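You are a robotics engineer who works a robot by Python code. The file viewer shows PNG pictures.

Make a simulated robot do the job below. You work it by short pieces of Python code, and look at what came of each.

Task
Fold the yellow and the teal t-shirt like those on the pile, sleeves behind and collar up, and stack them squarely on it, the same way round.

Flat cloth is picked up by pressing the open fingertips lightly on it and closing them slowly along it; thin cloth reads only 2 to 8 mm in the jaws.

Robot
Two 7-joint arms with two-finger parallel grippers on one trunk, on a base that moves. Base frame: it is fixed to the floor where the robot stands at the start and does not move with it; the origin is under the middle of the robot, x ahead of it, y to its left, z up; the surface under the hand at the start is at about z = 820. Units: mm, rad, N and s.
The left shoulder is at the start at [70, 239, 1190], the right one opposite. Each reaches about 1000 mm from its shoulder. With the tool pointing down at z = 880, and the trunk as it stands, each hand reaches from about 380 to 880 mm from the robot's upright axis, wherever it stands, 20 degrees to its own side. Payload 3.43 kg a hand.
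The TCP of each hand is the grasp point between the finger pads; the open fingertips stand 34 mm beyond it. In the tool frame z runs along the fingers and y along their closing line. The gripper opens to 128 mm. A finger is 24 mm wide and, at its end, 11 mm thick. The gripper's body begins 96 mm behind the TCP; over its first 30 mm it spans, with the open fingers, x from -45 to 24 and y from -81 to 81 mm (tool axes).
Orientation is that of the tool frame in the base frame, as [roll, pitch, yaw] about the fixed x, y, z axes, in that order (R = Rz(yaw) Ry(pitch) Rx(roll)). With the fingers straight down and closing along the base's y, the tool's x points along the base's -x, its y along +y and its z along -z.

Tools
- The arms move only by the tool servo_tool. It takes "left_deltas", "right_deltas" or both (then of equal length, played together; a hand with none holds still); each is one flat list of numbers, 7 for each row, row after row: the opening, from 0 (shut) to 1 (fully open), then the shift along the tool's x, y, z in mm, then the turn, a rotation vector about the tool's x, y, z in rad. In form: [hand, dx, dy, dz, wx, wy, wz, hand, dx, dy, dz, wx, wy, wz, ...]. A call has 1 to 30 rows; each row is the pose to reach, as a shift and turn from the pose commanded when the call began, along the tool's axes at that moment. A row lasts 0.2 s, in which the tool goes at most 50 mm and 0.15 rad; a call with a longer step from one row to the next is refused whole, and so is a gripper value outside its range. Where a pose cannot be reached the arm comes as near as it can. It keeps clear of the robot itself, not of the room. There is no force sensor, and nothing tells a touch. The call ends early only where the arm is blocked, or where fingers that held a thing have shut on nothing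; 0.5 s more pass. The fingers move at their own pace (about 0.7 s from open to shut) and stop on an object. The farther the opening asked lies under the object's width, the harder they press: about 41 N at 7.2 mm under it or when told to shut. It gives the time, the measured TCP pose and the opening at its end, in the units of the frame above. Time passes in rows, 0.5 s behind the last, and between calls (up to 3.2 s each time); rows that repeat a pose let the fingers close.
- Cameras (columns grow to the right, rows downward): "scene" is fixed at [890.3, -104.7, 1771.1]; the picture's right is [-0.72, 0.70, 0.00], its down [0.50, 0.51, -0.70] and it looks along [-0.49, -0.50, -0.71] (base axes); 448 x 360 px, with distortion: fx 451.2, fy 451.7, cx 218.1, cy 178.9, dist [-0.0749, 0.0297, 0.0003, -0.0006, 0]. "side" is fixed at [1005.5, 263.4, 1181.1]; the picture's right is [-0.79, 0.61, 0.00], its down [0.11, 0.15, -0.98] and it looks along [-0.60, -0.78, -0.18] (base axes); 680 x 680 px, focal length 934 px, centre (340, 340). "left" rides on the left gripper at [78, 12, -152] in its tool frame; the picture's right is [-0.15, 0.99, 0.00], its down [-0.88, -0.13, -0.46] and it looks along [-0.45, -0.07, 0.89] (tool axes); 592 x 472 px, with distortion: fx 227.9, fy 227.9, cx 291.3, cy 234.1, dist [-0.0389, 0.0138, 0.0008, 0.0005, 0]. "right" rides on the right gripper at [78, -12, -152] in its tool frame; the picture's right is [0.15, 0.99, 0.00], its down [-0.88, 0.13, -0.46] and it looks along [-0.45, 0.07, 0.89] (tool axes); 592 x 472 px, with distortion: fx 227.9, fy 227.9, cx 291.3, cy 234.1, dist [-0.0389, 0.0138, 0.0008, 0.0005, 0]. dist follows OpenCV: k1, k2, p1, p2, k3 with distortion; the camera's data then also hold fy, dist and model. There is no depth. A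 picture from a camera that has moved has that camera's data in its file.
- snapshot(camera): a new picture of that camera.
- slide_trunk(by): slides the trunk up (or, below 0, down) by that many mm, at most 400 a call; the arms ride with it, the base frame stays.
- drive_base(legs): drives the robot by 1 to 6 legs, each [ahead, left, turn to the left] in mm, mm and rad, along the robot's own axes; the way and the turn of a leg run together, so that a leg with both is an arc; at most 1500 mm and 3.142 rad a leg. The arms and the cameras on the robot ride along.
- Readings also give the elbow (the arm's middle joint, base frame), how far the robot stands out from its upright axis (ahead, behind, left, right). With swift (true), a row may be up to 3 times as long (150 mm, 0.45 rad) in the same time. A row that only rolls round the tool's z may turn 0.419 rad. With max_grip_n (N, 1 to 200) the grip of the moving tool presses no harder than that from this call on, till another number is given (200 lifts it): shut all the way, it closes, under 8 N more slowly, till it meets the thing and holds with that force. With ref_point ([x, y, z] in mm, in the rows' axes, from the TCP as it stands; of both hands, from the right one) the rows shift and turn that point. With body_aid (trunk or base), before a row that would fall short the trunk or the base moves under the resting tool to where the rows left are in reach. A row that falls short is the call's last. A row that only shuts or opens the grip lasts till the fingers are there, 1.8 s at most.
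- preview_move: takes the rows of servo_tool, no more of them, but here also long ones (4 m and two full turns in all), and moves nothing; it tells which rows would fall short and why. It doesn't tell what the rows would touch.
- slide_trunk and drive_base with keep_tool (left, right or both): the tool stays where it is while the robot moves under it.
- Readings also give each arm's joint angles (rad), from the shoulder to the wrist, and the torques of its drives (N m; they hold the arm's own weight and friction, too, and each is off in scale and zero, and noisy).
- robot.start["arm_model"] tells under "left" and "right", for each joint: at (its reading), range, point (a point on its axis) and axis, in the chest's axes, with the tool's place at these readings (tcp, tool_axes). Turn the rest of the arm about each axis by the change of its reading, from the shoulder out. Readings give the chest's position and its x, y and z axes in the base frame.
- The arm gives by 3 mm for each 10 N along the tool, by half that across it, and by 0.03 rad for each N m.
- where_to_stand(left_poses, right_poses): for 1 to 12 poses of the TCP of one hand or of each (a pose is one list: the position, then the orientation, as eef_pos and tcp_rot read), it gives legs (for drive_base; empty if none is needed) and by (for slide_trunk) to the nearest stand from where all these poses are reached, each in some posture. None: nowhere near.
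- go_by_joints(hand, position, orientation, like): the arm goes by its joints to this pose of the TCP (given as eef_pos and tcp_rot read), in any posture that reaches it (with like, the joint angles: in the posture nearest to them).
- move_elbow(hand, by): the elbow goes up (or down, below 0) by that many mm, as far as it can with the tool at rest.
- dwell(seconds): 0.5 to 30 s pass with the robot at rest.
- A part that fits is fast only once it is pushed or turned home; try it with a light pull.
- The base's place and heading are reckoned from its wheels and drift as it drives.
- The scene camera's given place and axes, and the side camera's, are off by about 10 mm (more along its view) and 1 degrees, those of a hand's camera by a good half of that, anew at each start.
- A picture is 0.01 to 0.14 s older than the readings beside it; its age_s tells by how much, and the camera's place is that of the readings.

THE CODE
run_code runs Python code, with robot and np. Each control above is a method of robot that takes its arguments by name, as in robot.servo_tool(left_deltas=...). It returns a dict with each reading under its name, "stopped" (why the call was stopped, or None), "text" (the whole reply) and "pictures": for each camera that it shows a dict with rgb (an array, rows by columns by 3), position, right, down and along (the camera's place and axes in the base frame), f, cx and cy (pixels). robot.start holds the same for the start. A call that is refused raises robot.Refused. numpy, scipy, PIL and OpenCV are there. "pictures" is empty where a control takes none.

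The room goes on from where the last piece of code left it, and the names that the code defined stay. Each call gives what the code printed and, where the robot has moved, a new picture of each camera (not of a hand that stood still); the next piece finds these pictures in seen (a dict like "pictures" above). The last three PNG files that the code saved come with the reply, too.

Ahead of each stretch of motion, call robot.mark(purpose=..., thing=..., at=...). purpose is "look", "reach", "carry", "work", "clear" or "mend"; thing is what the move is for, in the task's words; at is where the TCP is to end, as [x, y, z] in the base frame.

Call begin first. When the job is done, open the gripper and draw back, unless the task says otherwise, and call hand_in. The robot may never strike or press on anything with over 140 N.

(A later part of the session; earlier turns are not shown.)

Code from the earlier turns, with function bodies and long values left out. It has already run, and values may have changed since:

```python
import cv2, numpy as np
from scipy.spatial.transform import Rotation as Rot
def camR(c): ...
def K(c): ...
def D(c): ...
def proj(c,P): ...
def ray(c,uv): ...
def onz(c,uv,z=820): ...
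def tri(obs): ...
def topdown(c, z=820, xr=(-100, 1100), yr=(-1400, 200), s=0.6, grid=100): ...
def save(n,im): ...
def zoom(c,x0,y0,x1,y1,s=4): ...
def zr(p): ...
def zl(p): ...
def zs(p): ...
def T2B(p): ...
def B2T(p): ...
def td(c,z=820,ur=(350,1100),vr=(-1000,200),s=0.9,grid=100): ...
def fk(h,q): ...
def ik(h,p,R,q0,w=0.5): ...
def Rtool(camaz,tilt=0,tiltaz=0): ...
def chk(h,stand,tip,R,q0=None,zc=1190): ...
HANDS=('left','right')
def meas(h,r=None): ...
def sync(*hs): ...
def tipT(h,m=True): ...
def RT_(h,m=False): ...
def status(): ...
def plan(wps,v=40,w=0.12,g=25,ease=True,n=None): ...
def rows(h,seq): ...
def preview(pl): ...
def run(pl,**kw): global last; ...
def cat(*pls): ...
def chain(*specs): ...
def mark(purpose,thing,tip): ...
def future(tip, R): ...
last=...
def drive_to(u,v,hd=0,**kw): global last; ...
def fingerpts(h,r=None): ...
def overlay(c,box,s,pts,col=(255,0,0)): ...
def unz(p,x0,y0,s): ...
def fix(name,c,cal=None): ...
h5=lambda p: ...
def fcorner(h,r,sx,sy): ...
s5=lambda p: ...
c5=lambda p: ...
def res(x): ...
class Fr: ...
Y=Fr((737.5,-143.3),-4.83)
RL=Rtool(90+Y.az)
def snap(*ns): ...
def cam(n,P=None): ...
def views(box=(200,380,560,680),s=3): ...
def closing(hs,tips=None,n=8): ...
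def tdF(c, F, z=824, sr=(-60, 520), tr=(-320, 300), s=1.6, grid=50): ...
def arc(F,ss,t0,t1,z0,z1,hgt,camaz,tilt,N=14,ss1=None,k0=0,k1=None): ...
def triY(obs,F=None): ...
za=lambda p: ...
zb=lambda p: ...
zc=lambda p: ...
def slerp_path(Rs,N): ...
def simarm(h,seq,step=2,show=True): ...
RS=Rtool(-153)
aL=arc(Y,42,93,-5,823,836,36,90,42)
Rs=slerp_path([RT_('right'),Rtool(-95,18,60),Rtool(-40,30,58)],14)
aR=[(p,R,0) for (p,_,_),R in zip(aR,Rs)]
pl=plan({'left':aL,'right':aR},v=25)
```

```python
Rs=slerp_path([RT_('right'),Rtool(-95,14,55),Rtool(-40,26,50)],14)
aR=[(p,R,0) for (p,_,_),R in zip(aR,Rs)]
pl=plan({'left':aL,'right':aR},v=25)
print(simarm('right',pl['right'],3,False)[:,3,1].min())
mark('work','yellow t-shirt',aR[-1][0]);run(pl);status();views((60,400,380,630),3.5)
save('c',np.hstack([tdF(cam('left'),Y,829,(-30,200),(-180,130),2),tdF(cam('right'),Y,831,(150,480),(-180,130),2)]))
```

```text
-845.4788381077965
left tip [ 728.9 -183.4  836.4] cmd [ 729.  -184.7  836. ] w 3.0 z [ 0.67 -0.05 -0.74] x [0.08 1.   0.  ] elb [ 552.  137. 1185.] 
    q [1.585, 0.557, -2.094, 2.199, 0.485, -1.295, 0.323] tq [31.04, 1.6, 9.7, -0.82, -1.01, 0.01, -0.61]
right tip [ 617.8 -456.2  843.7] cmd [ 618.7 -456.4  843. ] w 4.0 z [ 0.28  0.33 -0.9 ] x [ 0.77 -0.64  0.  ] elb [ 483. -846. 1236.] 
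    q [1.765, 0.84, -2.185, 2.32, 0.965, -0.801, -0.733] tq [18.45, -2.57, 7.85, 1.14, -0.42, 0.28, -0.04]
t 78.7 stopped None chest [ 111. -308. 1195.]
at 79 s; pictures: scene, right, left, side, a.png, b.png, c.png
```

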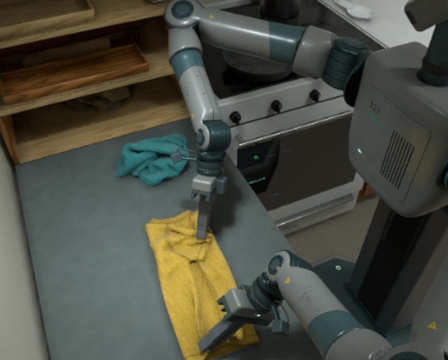

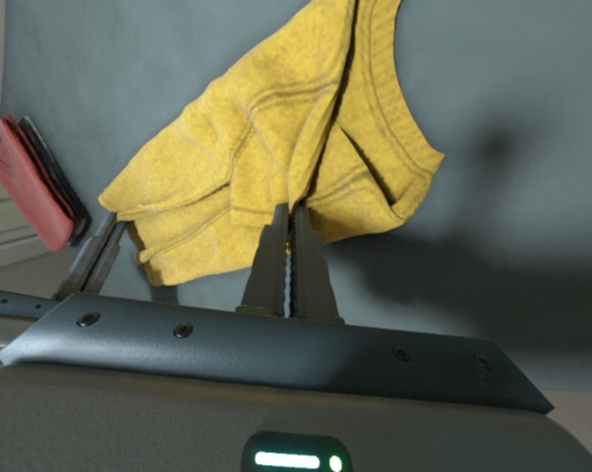

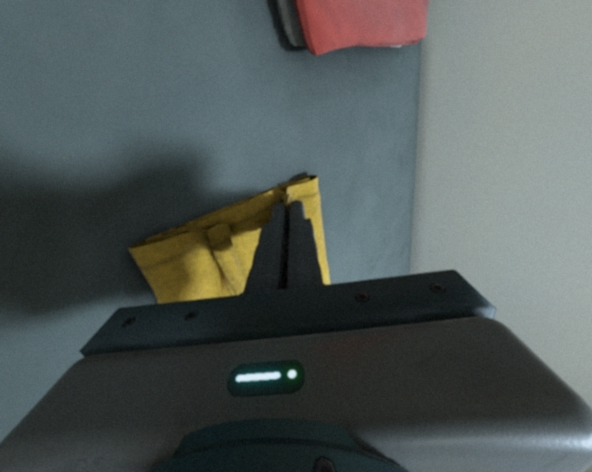

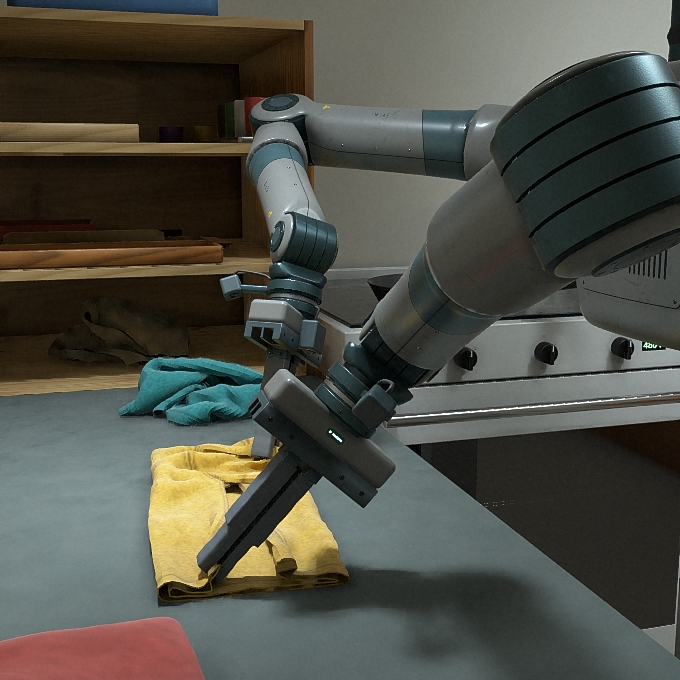

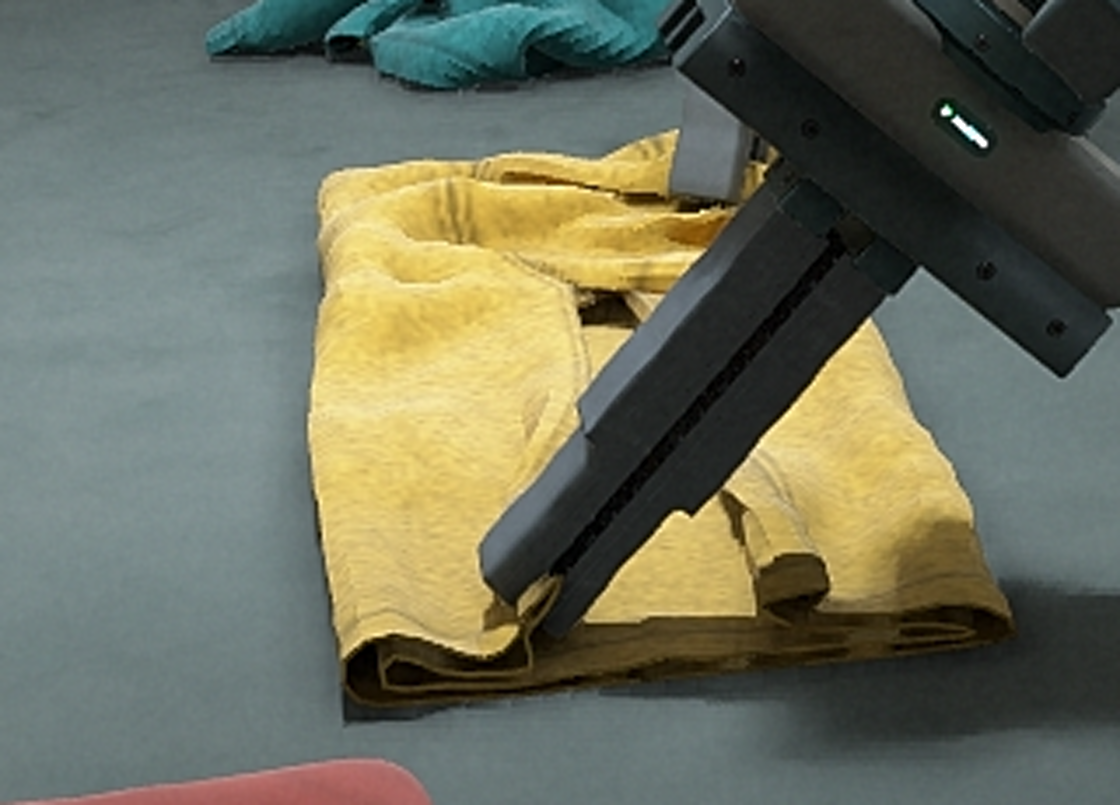

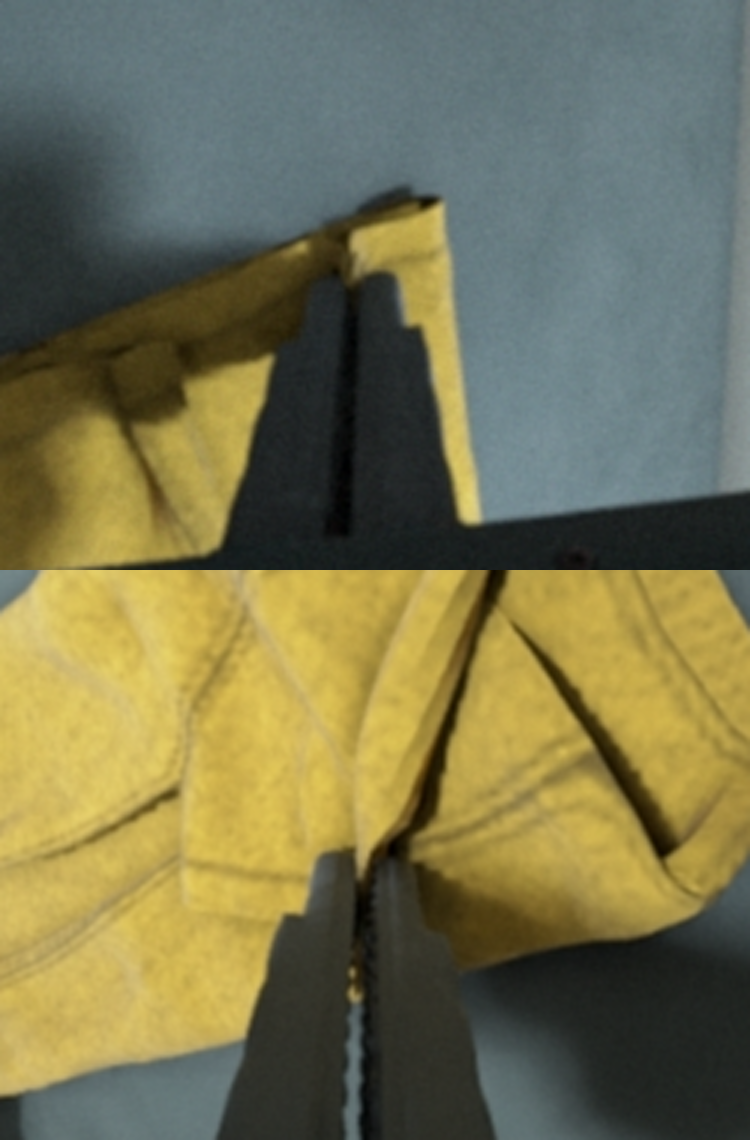

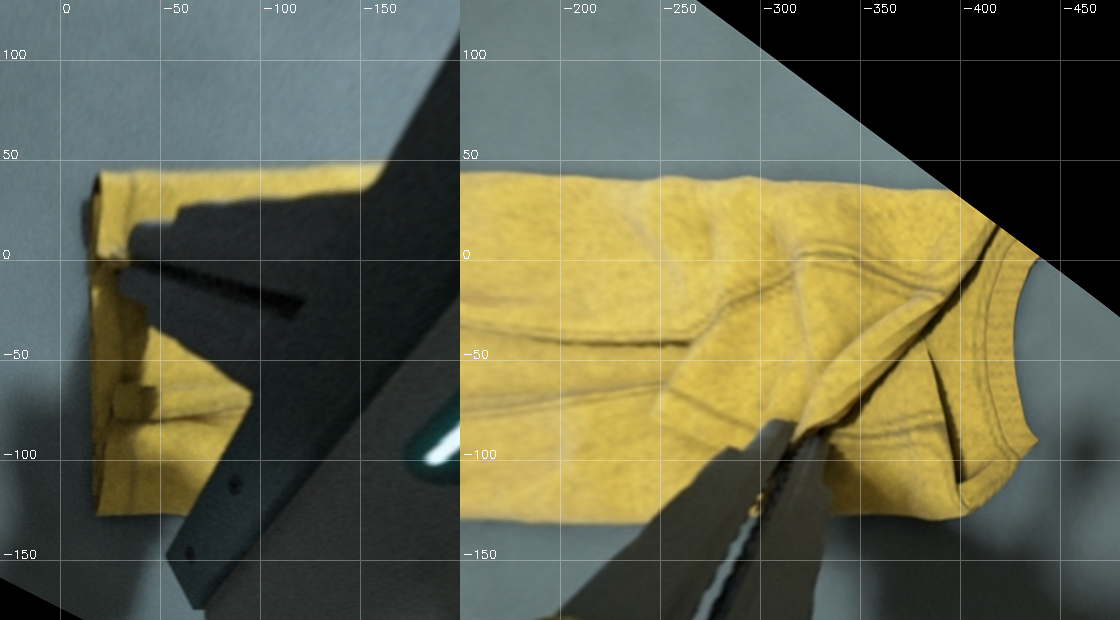

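```python
def Rlean(camaz,*leans):
    d=sum(np.tan(np.radians(t))*np.array([np.cos(np.radians(a)),np.sin(np.radians(a))]) for t,a in leans)
    return Rtool(camaz,np.degrees(np.arctan(np.linalg.norm(d))),np.degrees(np.arctan2(d[1],d[0])))
def RpairF(F,h,pitch,splay=9):
    # closing along s; pitch>0: fingers lean toward +s; left = near hand
    R0=Rtool(F.az+180,splay,F.az) if h=='left' else Rtool(F.az,splay,F.az+180)
    return Rot.from_rotvec(np.cross([0,0,-1],F.s)*np.radians(pitch)).as_matrix()@R0
spec=[({'left':[(Y(42,-9,840),None,20)],'right':[(Y(326,-96,846),None,20)]},dict(n=2)),
 ({'left':[(Y(42,-30,852),None,26),(Y(38,-80,885),Rtool(120,22,-5),32),(Y(30,-100,880),RpairF(Y,'left',3),34)],
   'right':[(Y(334,-104,866),None,26),(Y(200,-30,900),Rtool(-20,8,100),32),(Y(30,12,880),RpairF(Y,'right',3),34)]},dict(v=40))]
pl=chain(*spec);preview(pl)
def halfarc(F,h,t,s0,s1,z0,z1,hgt,p0,p1,N=16,t1=None):
    o=[];t1=t if t1 is None else t1
    for k in range(1,N+1):
        a=np.pi*k/N;f=(1-np.cos(a))/2
        o.append((F(s0+(s1-s0)*f,t+(t1-t)*f,z0+(z1-z0)*k/N+hgt*np.sin(a)),RpairF(F,h,p0+(p1-p0)*k/N),0))
    return o
pl2=chain(*spec,({'left':[(Y(45,-100,822),None,0)],'right':[(Y(45,12,822),None,0)]},dict(n=2)),({'left':halfarc(Y,'left',-100,45,400,824,848,130,3,-22),'right':halfarc(Y,'right',12,45,400,824,848,130,3,-22)},dict(v=35)))
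preview(pl2)
```

```text
18 rows; every row is in reach
36 rows; left hand would fall short: row 29, 30 (row 29: joint 2 at its end (1 is at the shoulder); short by 26.0 mm and 0.035 rad; no clear posture reaches the last pose from here; it does with the base -71.0 mm ahead and -71.0 to the left and the trunk moved by -150.0; with body_aid the robot looks for a place from which the rows are in reach)
at 79 s; pictures: scene, side
```

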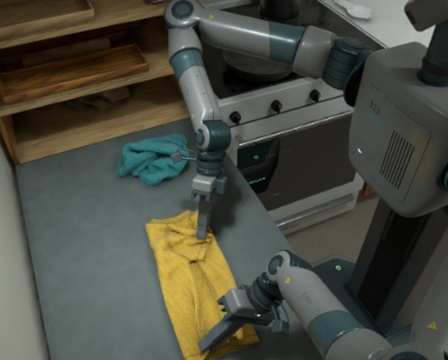

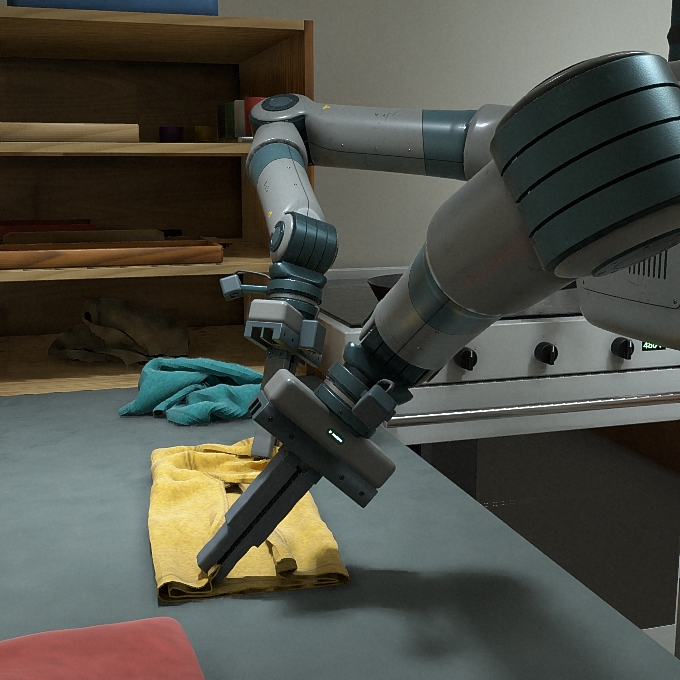

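```python
def halfarc(F,h,t,s0,s1,z0,z1,hgt,p0,p1,sp0=9,sp1=9,N=16,t1=None):
    o=[];t1=t if t1 is None else t1
    for k in range(1,N+1):
        a=np.pi*k/N;f=(1-np.cos(a))/2
        o.append((F(s0+(s1-s0)*f,t+(t1-t)*f,z0+(z1-z0)*k/N+hgt*np.sin(a)),RpairF(F,h,p0+(p1-p0)*k/N,sp0+(sp1-sp0)*k/N),0))
    return o
for pL,sL,pR,sR in[(-10,9,-25,9),(-15,0,-25,18),(-20,-6,-25,24),(-14,4,-20,14)]:
    pl2=chain(*spec,({'left':[(Y(45,-100,822),None,0)],'right':[(Y(45,12,822),None,0)]},dict(n=2)),({'left':halfarc(Y,'left',-100,45,400,824,848,130,3,pL,9,sL),'right':halfarc(Y,'right',12,45,400,824,848,130,3,pR,9,sR)},dict(v=35)))
    print(pL,sL,pR,sR);preview(pl2)
```

```text
-10 9 -25 9
36 rows; every row is in reach
-15 0 -25 18
36 rows; every row is in reach
-20 -6 -25 24
36 rows; left hand would fall short: row 29, 30 (row 29: joint 2 at its end (1 is at the shoulder); short by 33.0 mm and 0.035 rad; no clear posture reaches the last pose from here; it does with the base -71.0 mm ahead and -71.0 to the left and the trunk moved by -150.0; with body_aid the robot looks for a place from which the rows are in reach)
-14 4 -20 14
36 rows; every row is in reach
at 79 s; pictures: scene, side
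```

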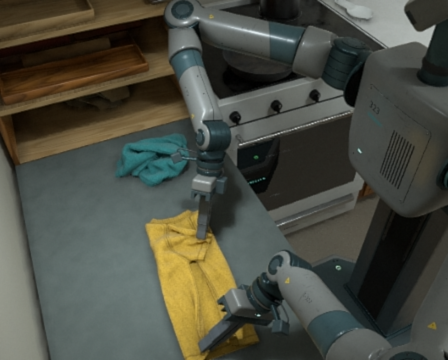

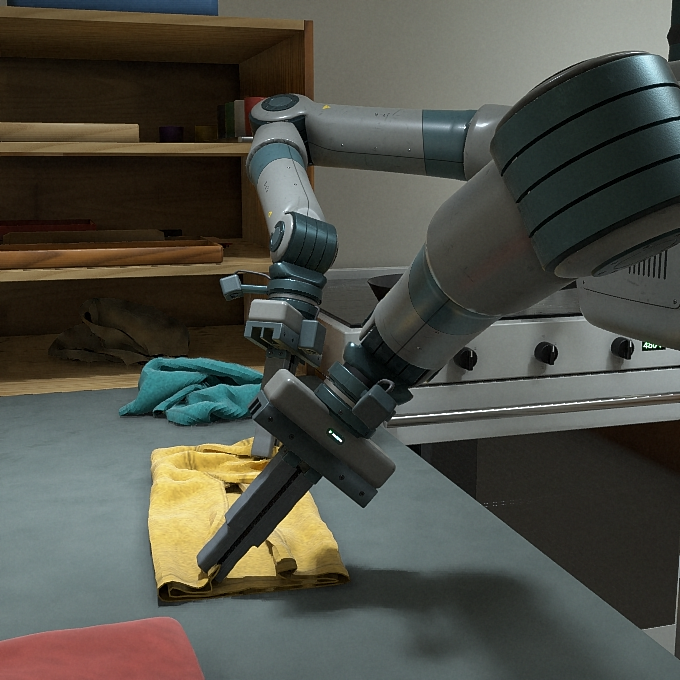

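```python
mark('reach','yellow t-shirt hem',Y(30,-44,880))
run(chain(*spec));status();views((60,400,380,630),3.5)
save('c',np.hstack([tdF(cam('left'),Y,829,(-30,200),(-180,130),2),tdF(cam('right'),Y,829,(-30,300),(-180,130),2)]))
```

```text
left tip [ 634.8 -163.8  879.9] cmd [ 635.3 -164.8  880. ] w 34.0 z [ 0.16 -0.07 -0.99] x [-0.98  0.07 -0.16] elb [ 524.  183. 1183.] 
    q [1.548, 0.693, -1.682, 2.171, 1.328, -1.398, 1.419] tq [30.85, 0.55, 10.89, -0.81, -0.48, 0.17, -0.23]
right tip [ 746.4 -175.3  879.7] cmd [ 746.9 -174.2  880. ] w 33.8 z [-0.16 -0.04 -0.99] x [ 0.98 -0.09 -0.15] elb [ 591. -434. 1227.] 
    q [1.681, -0.19, -1.979, 0.915, 2.042, -1.417, -2.039] tq [29.06, 1.03, 6.76, -2.92, 0.01, -0.06, -0.12]
t 83.7 stopped None chest [ 112. -306. 1194.]
at 84 s; pictures: scene, right, left, side, a.png, b.png, c.png
```

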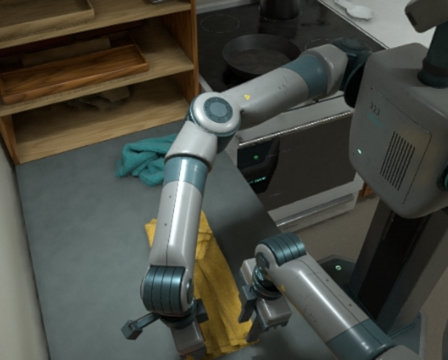

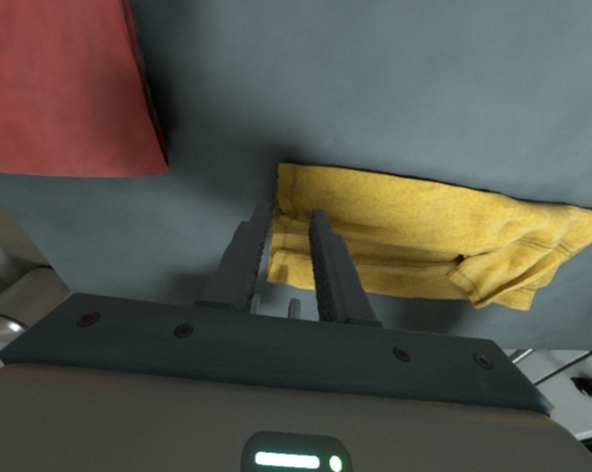

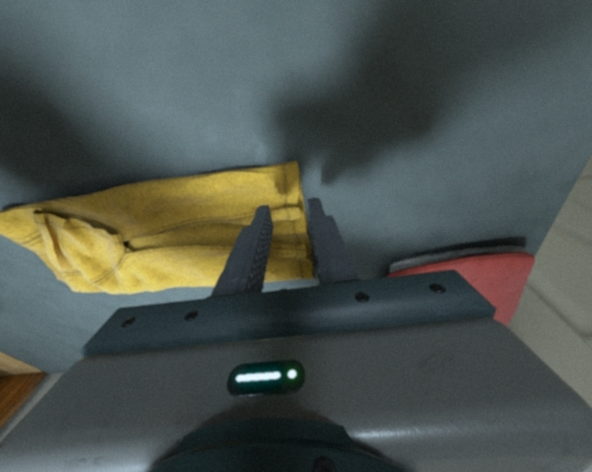

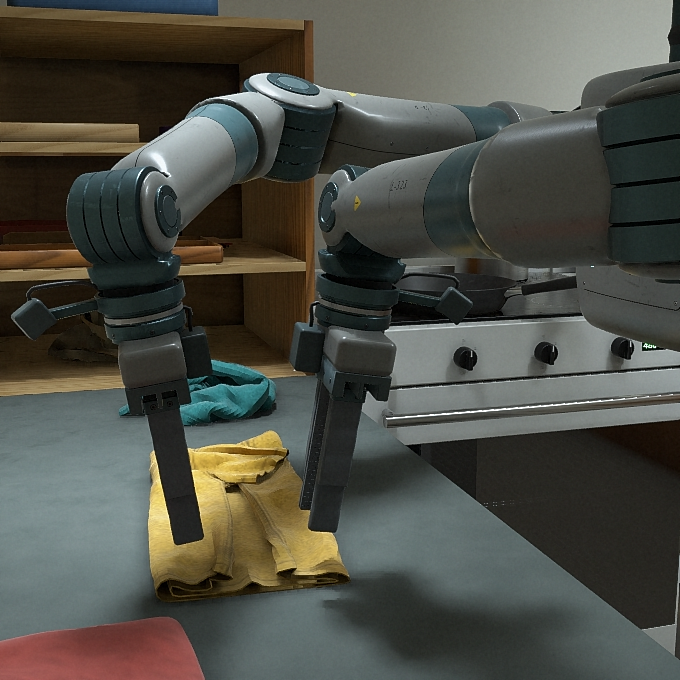

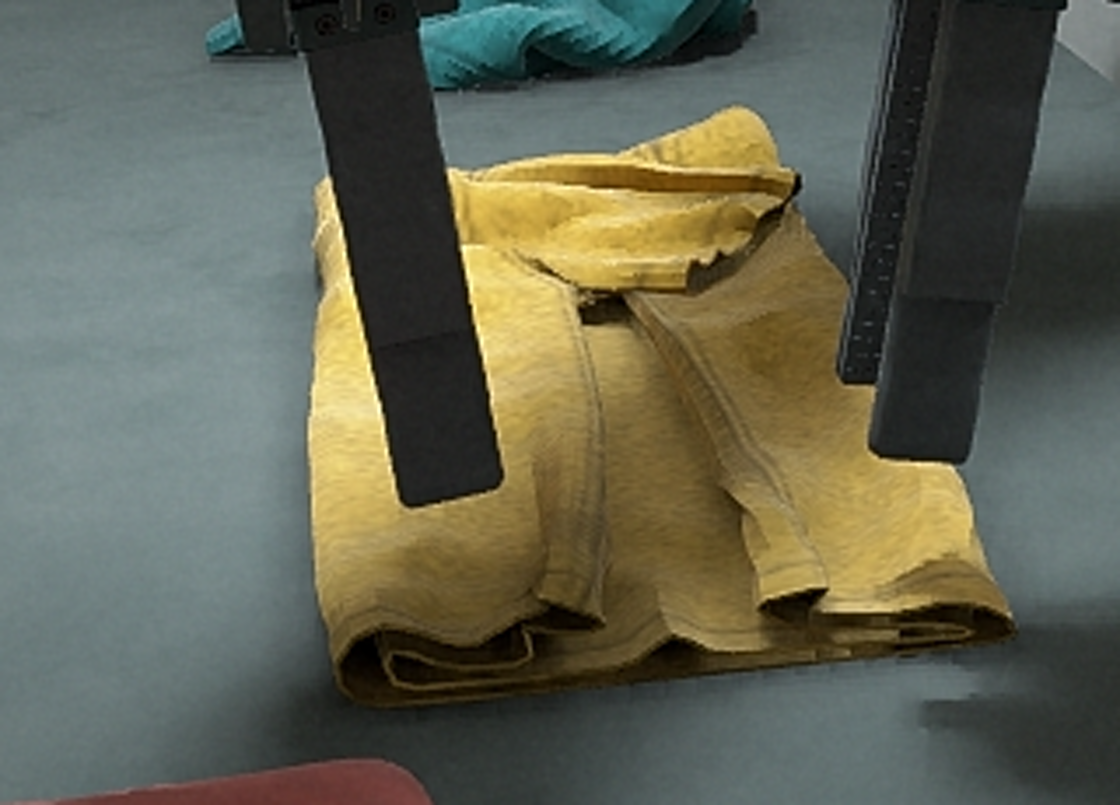

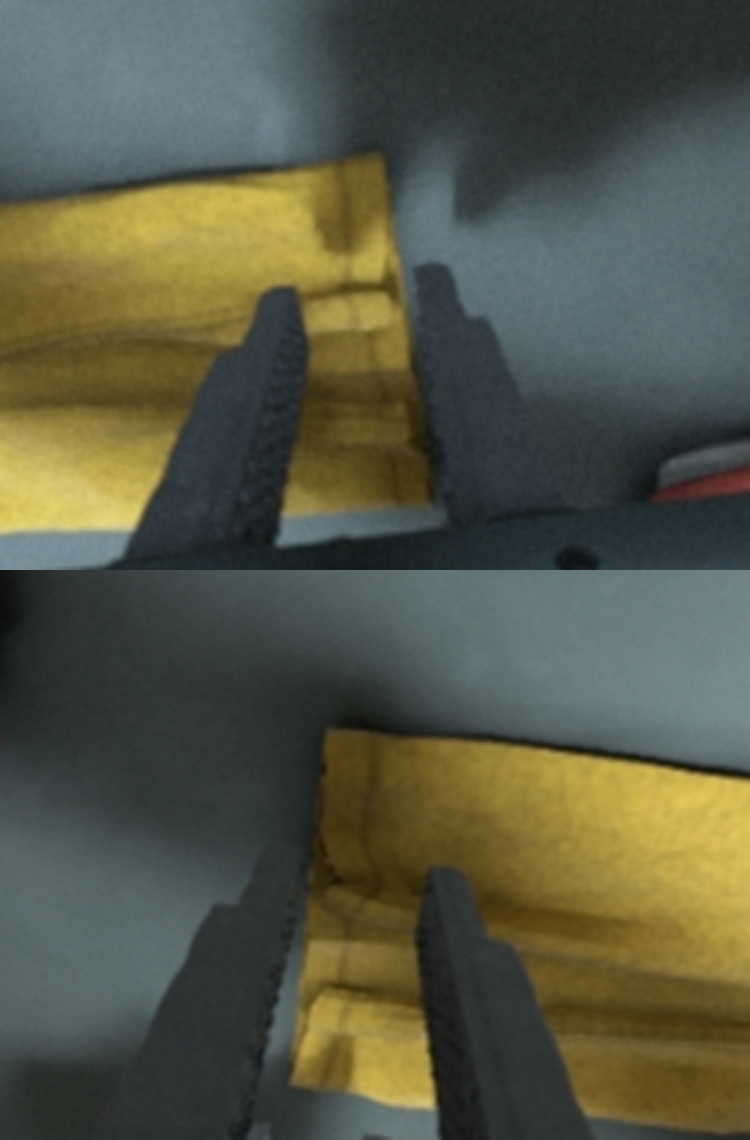

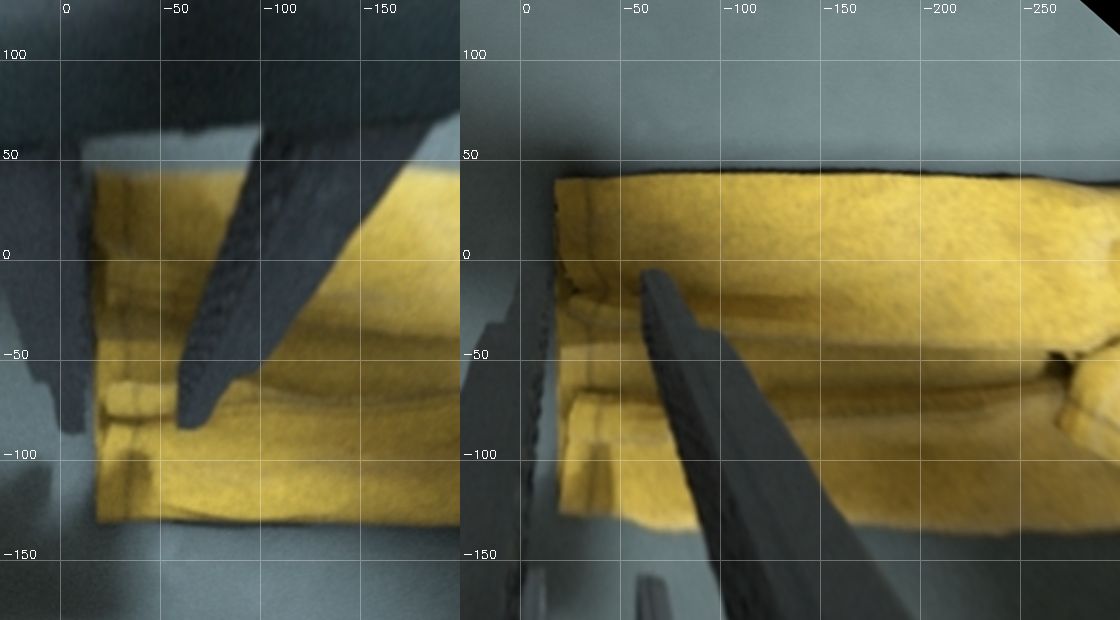

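```python
def both(F,ss,ts,z,pitch,g,splay=3):
    ss=np.broadcast_to(ss,2);z=np.broadcast_to(z,2)
    return {h:[(F(ss[i],ts[i],z[i]),RpairF(F,h,pitch,splay),g)] for i,h in enumerate(HANDS)}
ts=(-101,14)
mark('reach','yellow t-shirt hem',Y(32,-44,822))
pl=chain((both(Y,32,ts,838,3,36),dict(v=25)),(both(Y,32,ts,820,3,36),dict(n=2)),(both(Y,32,ts,820,3,36),dict(n=1)))
preview(pl);run(pl);status();views((120,500,380,640),4)
```

```text
5 rows; every row is in reach
left tip [ 633.8 -165.9  822.8] cmd [ 634.2 -166.7  820. ] w 37.0 z [ 0.05 -0.07 -1.  ] x [-1.    0.07 -0.06] elb [ 529.  171. 1153.] 
    q [1.473, 0.661, -1.731, 2.051, 1.354, -1.339, 1.335] tq [27.46, 1.31, 7.7, -2.24, 0.05, 0.21, -0.37]
right tip [ 747.8 -176.7  823. ] cmd [ 748.8 -176.4  820. ] w 37.0 z [-0.05 -0.05 -1.  ] x [ 0.99 -0.09 -0.05] elb [ 593. -436. 1210.] 
    q [1.648, -0.188, -2.065, 1.014, 1.946, -1.258, -1.939] tq [25.52, 0.03, 4.71, -2.44, -0.33, 0.16, -0.12]
t 85.1 stopped None chest [ 111. -306. 1193.]
at 85 s; pictures: scene, right, left, side, a.png, b.png
```

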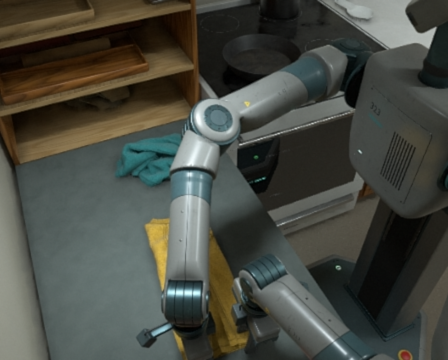

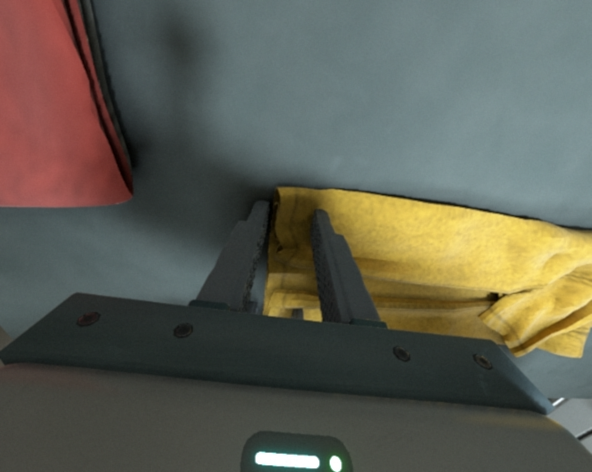

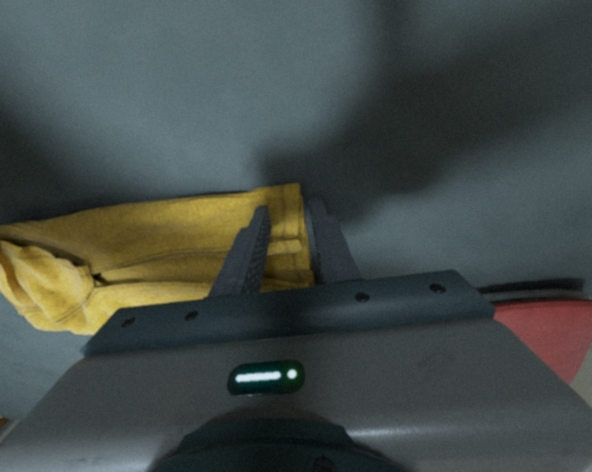

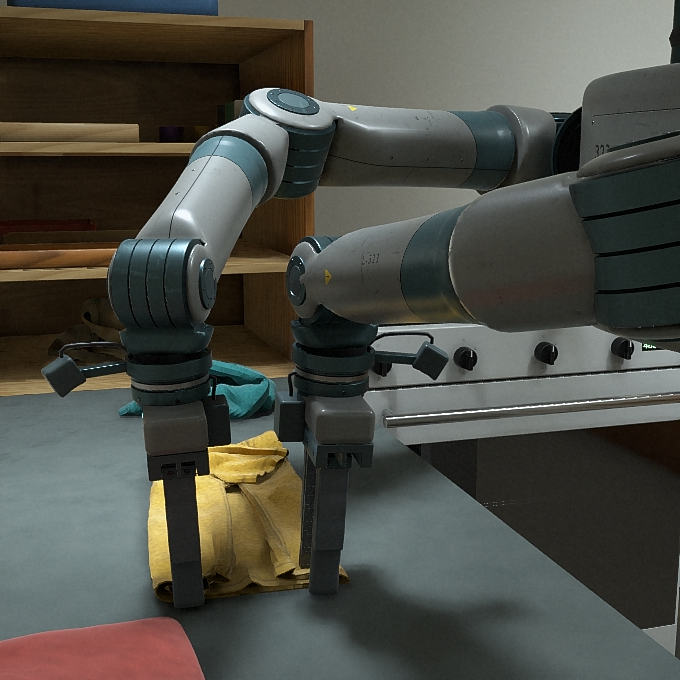

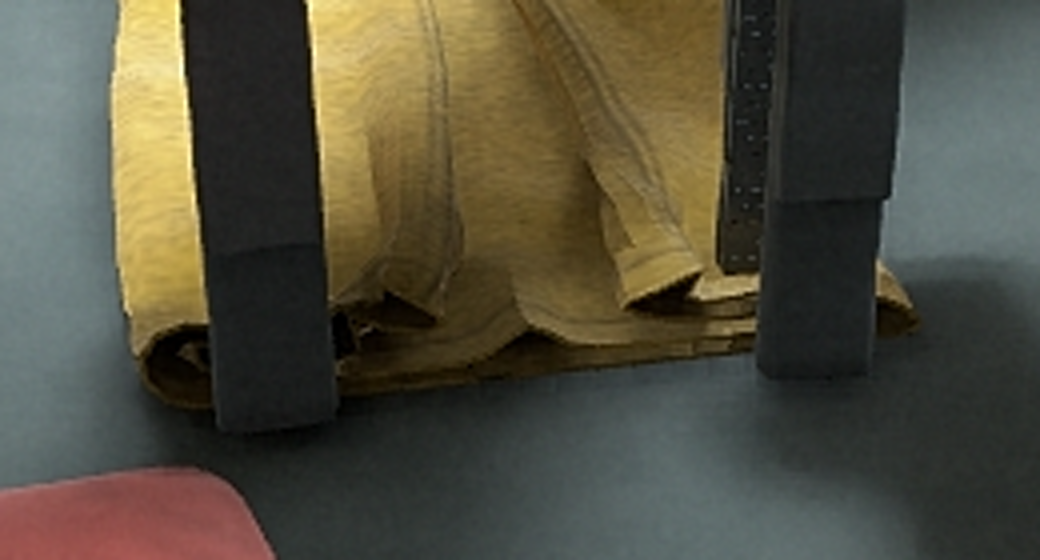

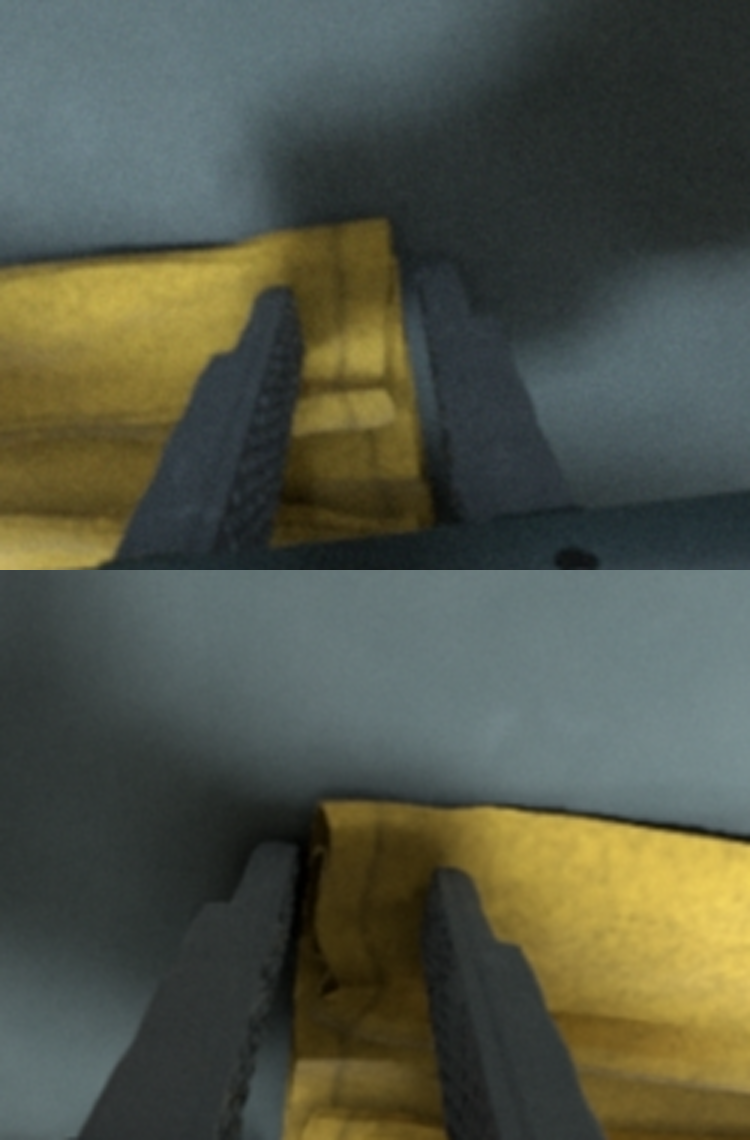

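```python
pl=chain((both(Y,46,ts,819,3,0),dict(n=7,ease=False)),(both(Y,46,ts,820,3,0),dict(n=1)))
run(pl);print(last['left_gripper_width'],last['right_gripper_width'])
hL=halfarc(Y,'left',ts[0],46,398,824,846,135,3,-13,3,3);hR=halfarc(Y,'right',ts[1],46,398,824,846,135,3,-22,3,12,t1=10)
mark('work','yellow t-shirt',Y(398,-44,846))
run(plan({'left':hL[:3],'right':hR[:3]},v=25));status();views((100,420,380,640),4)
```

```text
6.0 5.0
left tip [ 630.3 -209.3  903.7] cmd [ 630.5 -210.2  903.1] w 3.8 z [ 0.05 -0.01 -1.  ] x [-1.    0.08 -0.05] elb [ 559.  125. 1202.] 
    q [1.595, 0.534, -1.656, 2.054, 1.501, -1.485, 1.433] tq [33.51, 0.77, 10.43, -1.5, -0.11, 0.3, -0.17]
right tip [ 743.9 -220.4  903.3] cmd [ 744.7 -219.8  903.1] w 4.8 z [-0.08  0.04 -1.  ] x [ 0.99 -0.08 -0.08] elb [ 601. -516. 1267.] 
    q [1.768, 0.003, -1.972, 1.246, 1.986, -1.264, -1.93] tq [28.6, 1.12, 8.75, -3.44, 0.13, -0.09, -0.07]
t 88.6 stopped None chest [ 112. -306. 1195.]
at 89 s; pictures: scene, right, left, side, a.png, b.png
```

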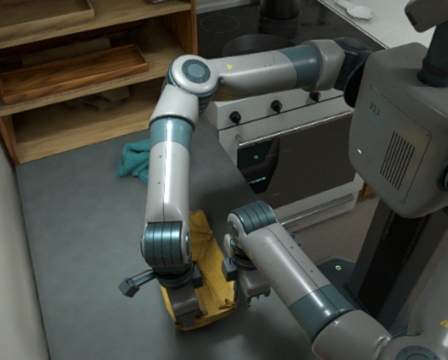

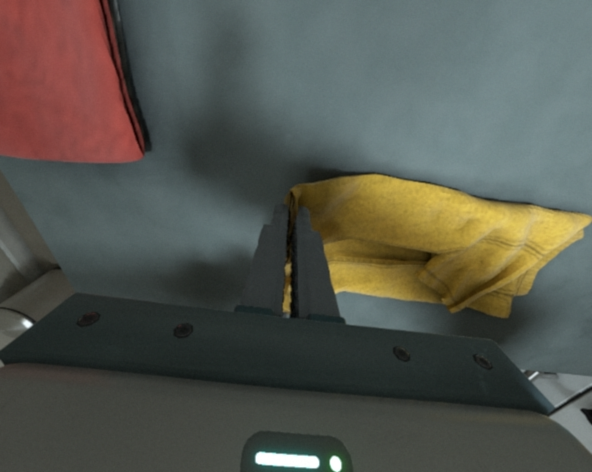

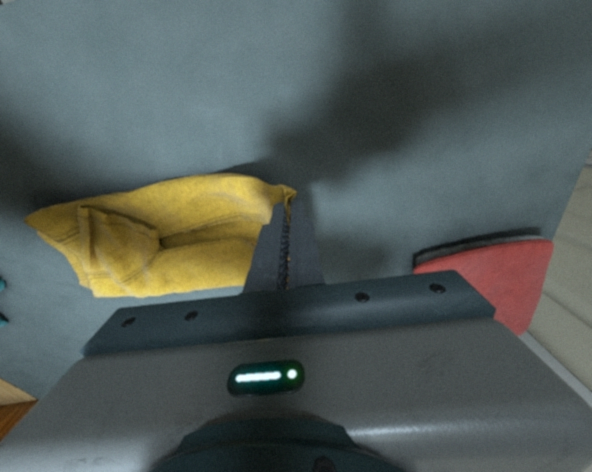

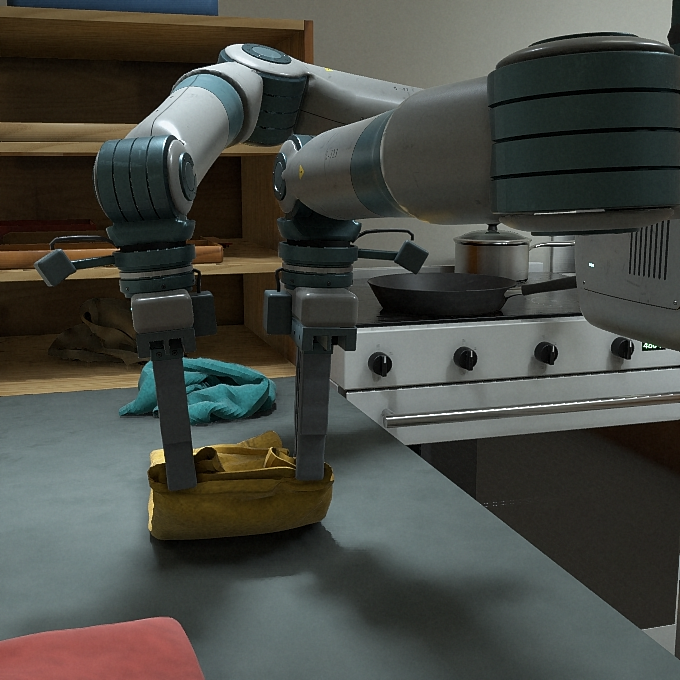

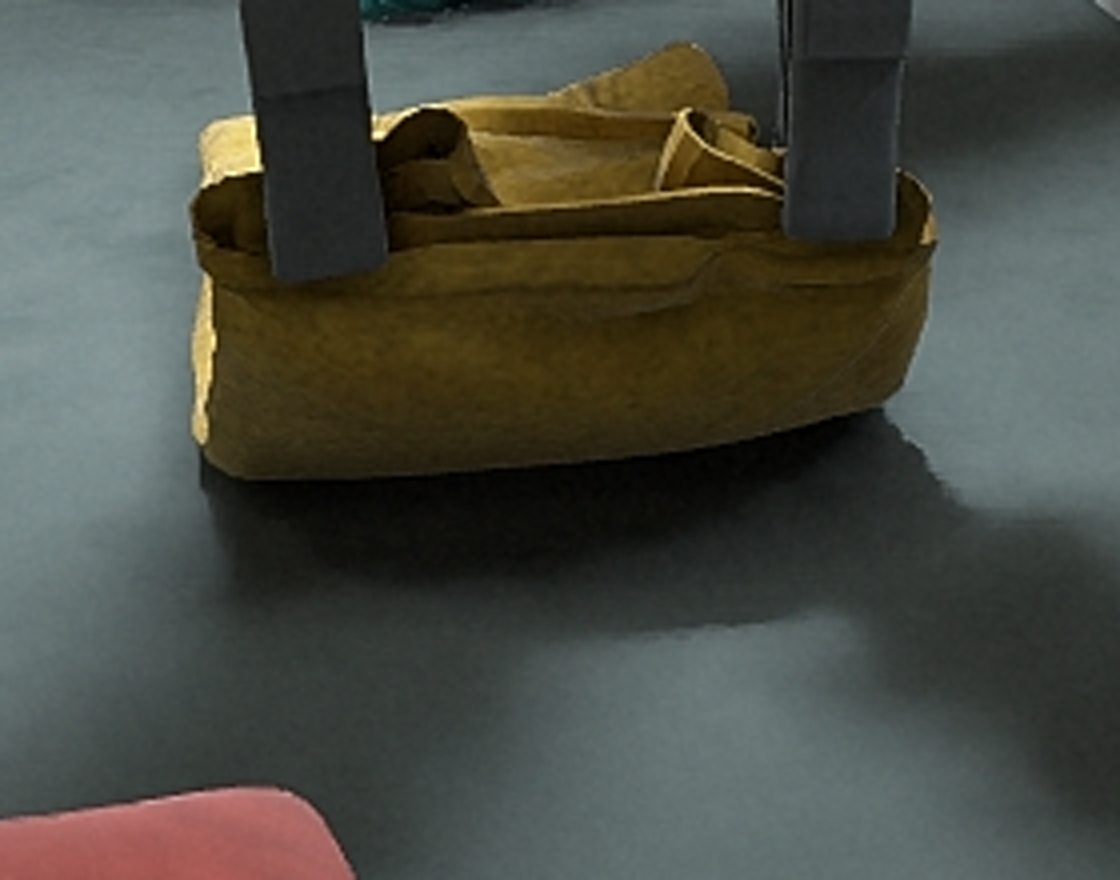

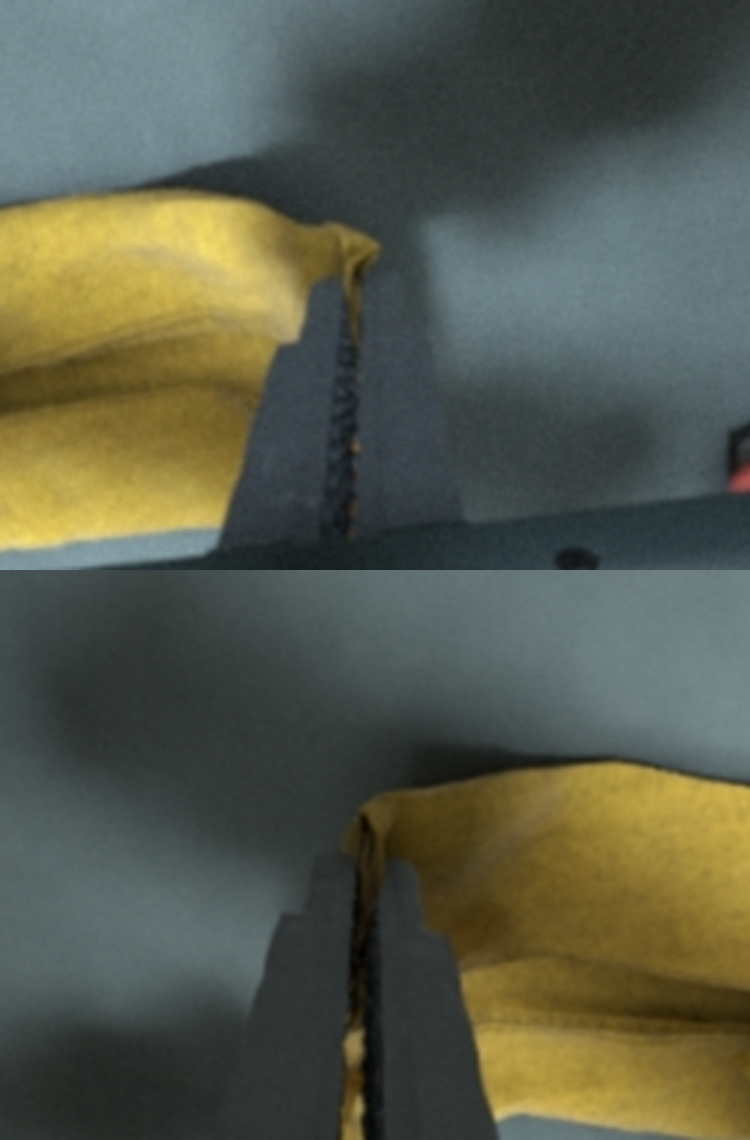

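```python
hR=halfarc(Y,'right',ts[1],46,398,824,846,135,3,-20,3,12,t1=13)
pl=plan({'left':hL[3:],'right':hR[3:]},v=30);preview(pl)
m=simarm('right',pl['right'],3,False)[:,3];print(m.round())
if m[:,1].min()>-875:
    run(pl);status();views((100,380,380,600),4)
    save('c',np.hstack([tdF(cam('left'),Y,840,(170,480),(-180,130),2),tdF(cam('right'),Y,840,(170,480),(-180,130),2)]))
```

```text
15 rows; every row is in reach
[[ 602. -525. 1270.]
 [ 591. -613. 1297.]
 [ 566. -702. 1297.]
 [ 533. -775. 1272.]
 [ 507. -818. 1229.]
 [ 505. -823. 1201.]]
left tip [ 603.4 -529.8  846. ] cmd [ 603.3 -531.4  846. ] w 3.8 z [ 0.07  0.22 -0.97] x [-0.99  0.09 -0.05] elb [ 561. -255. 1180.] 
    q [1.552, -0.384, -1.794, 1.243, 1.557, -1.583, 1.539] tq [32.01, 1.0, 9.95, -3.49, 0.05, -0.31, -0.4]
right tip [ 716.7 -541.2  846.1] cmd [ 716.9 -541.   846. ] w 4.8 z [-0.18  0.35 -0.92] x [ 0.98 -0.01 -0.19] elb [ 504. -826. 1207.] 
    q [1.648, 0.785, -1.962, 1.552, 2.053, -1.152, -2.503] tq [23.93, -1.8, 9.62, -1.41, 0.36, 0.12, -0.07]
t 93.0 stopped None chest [ 112. -310. 1194.]
at 93 s; pictures: scene, right, left, side, a.png, b.png, c.png
```

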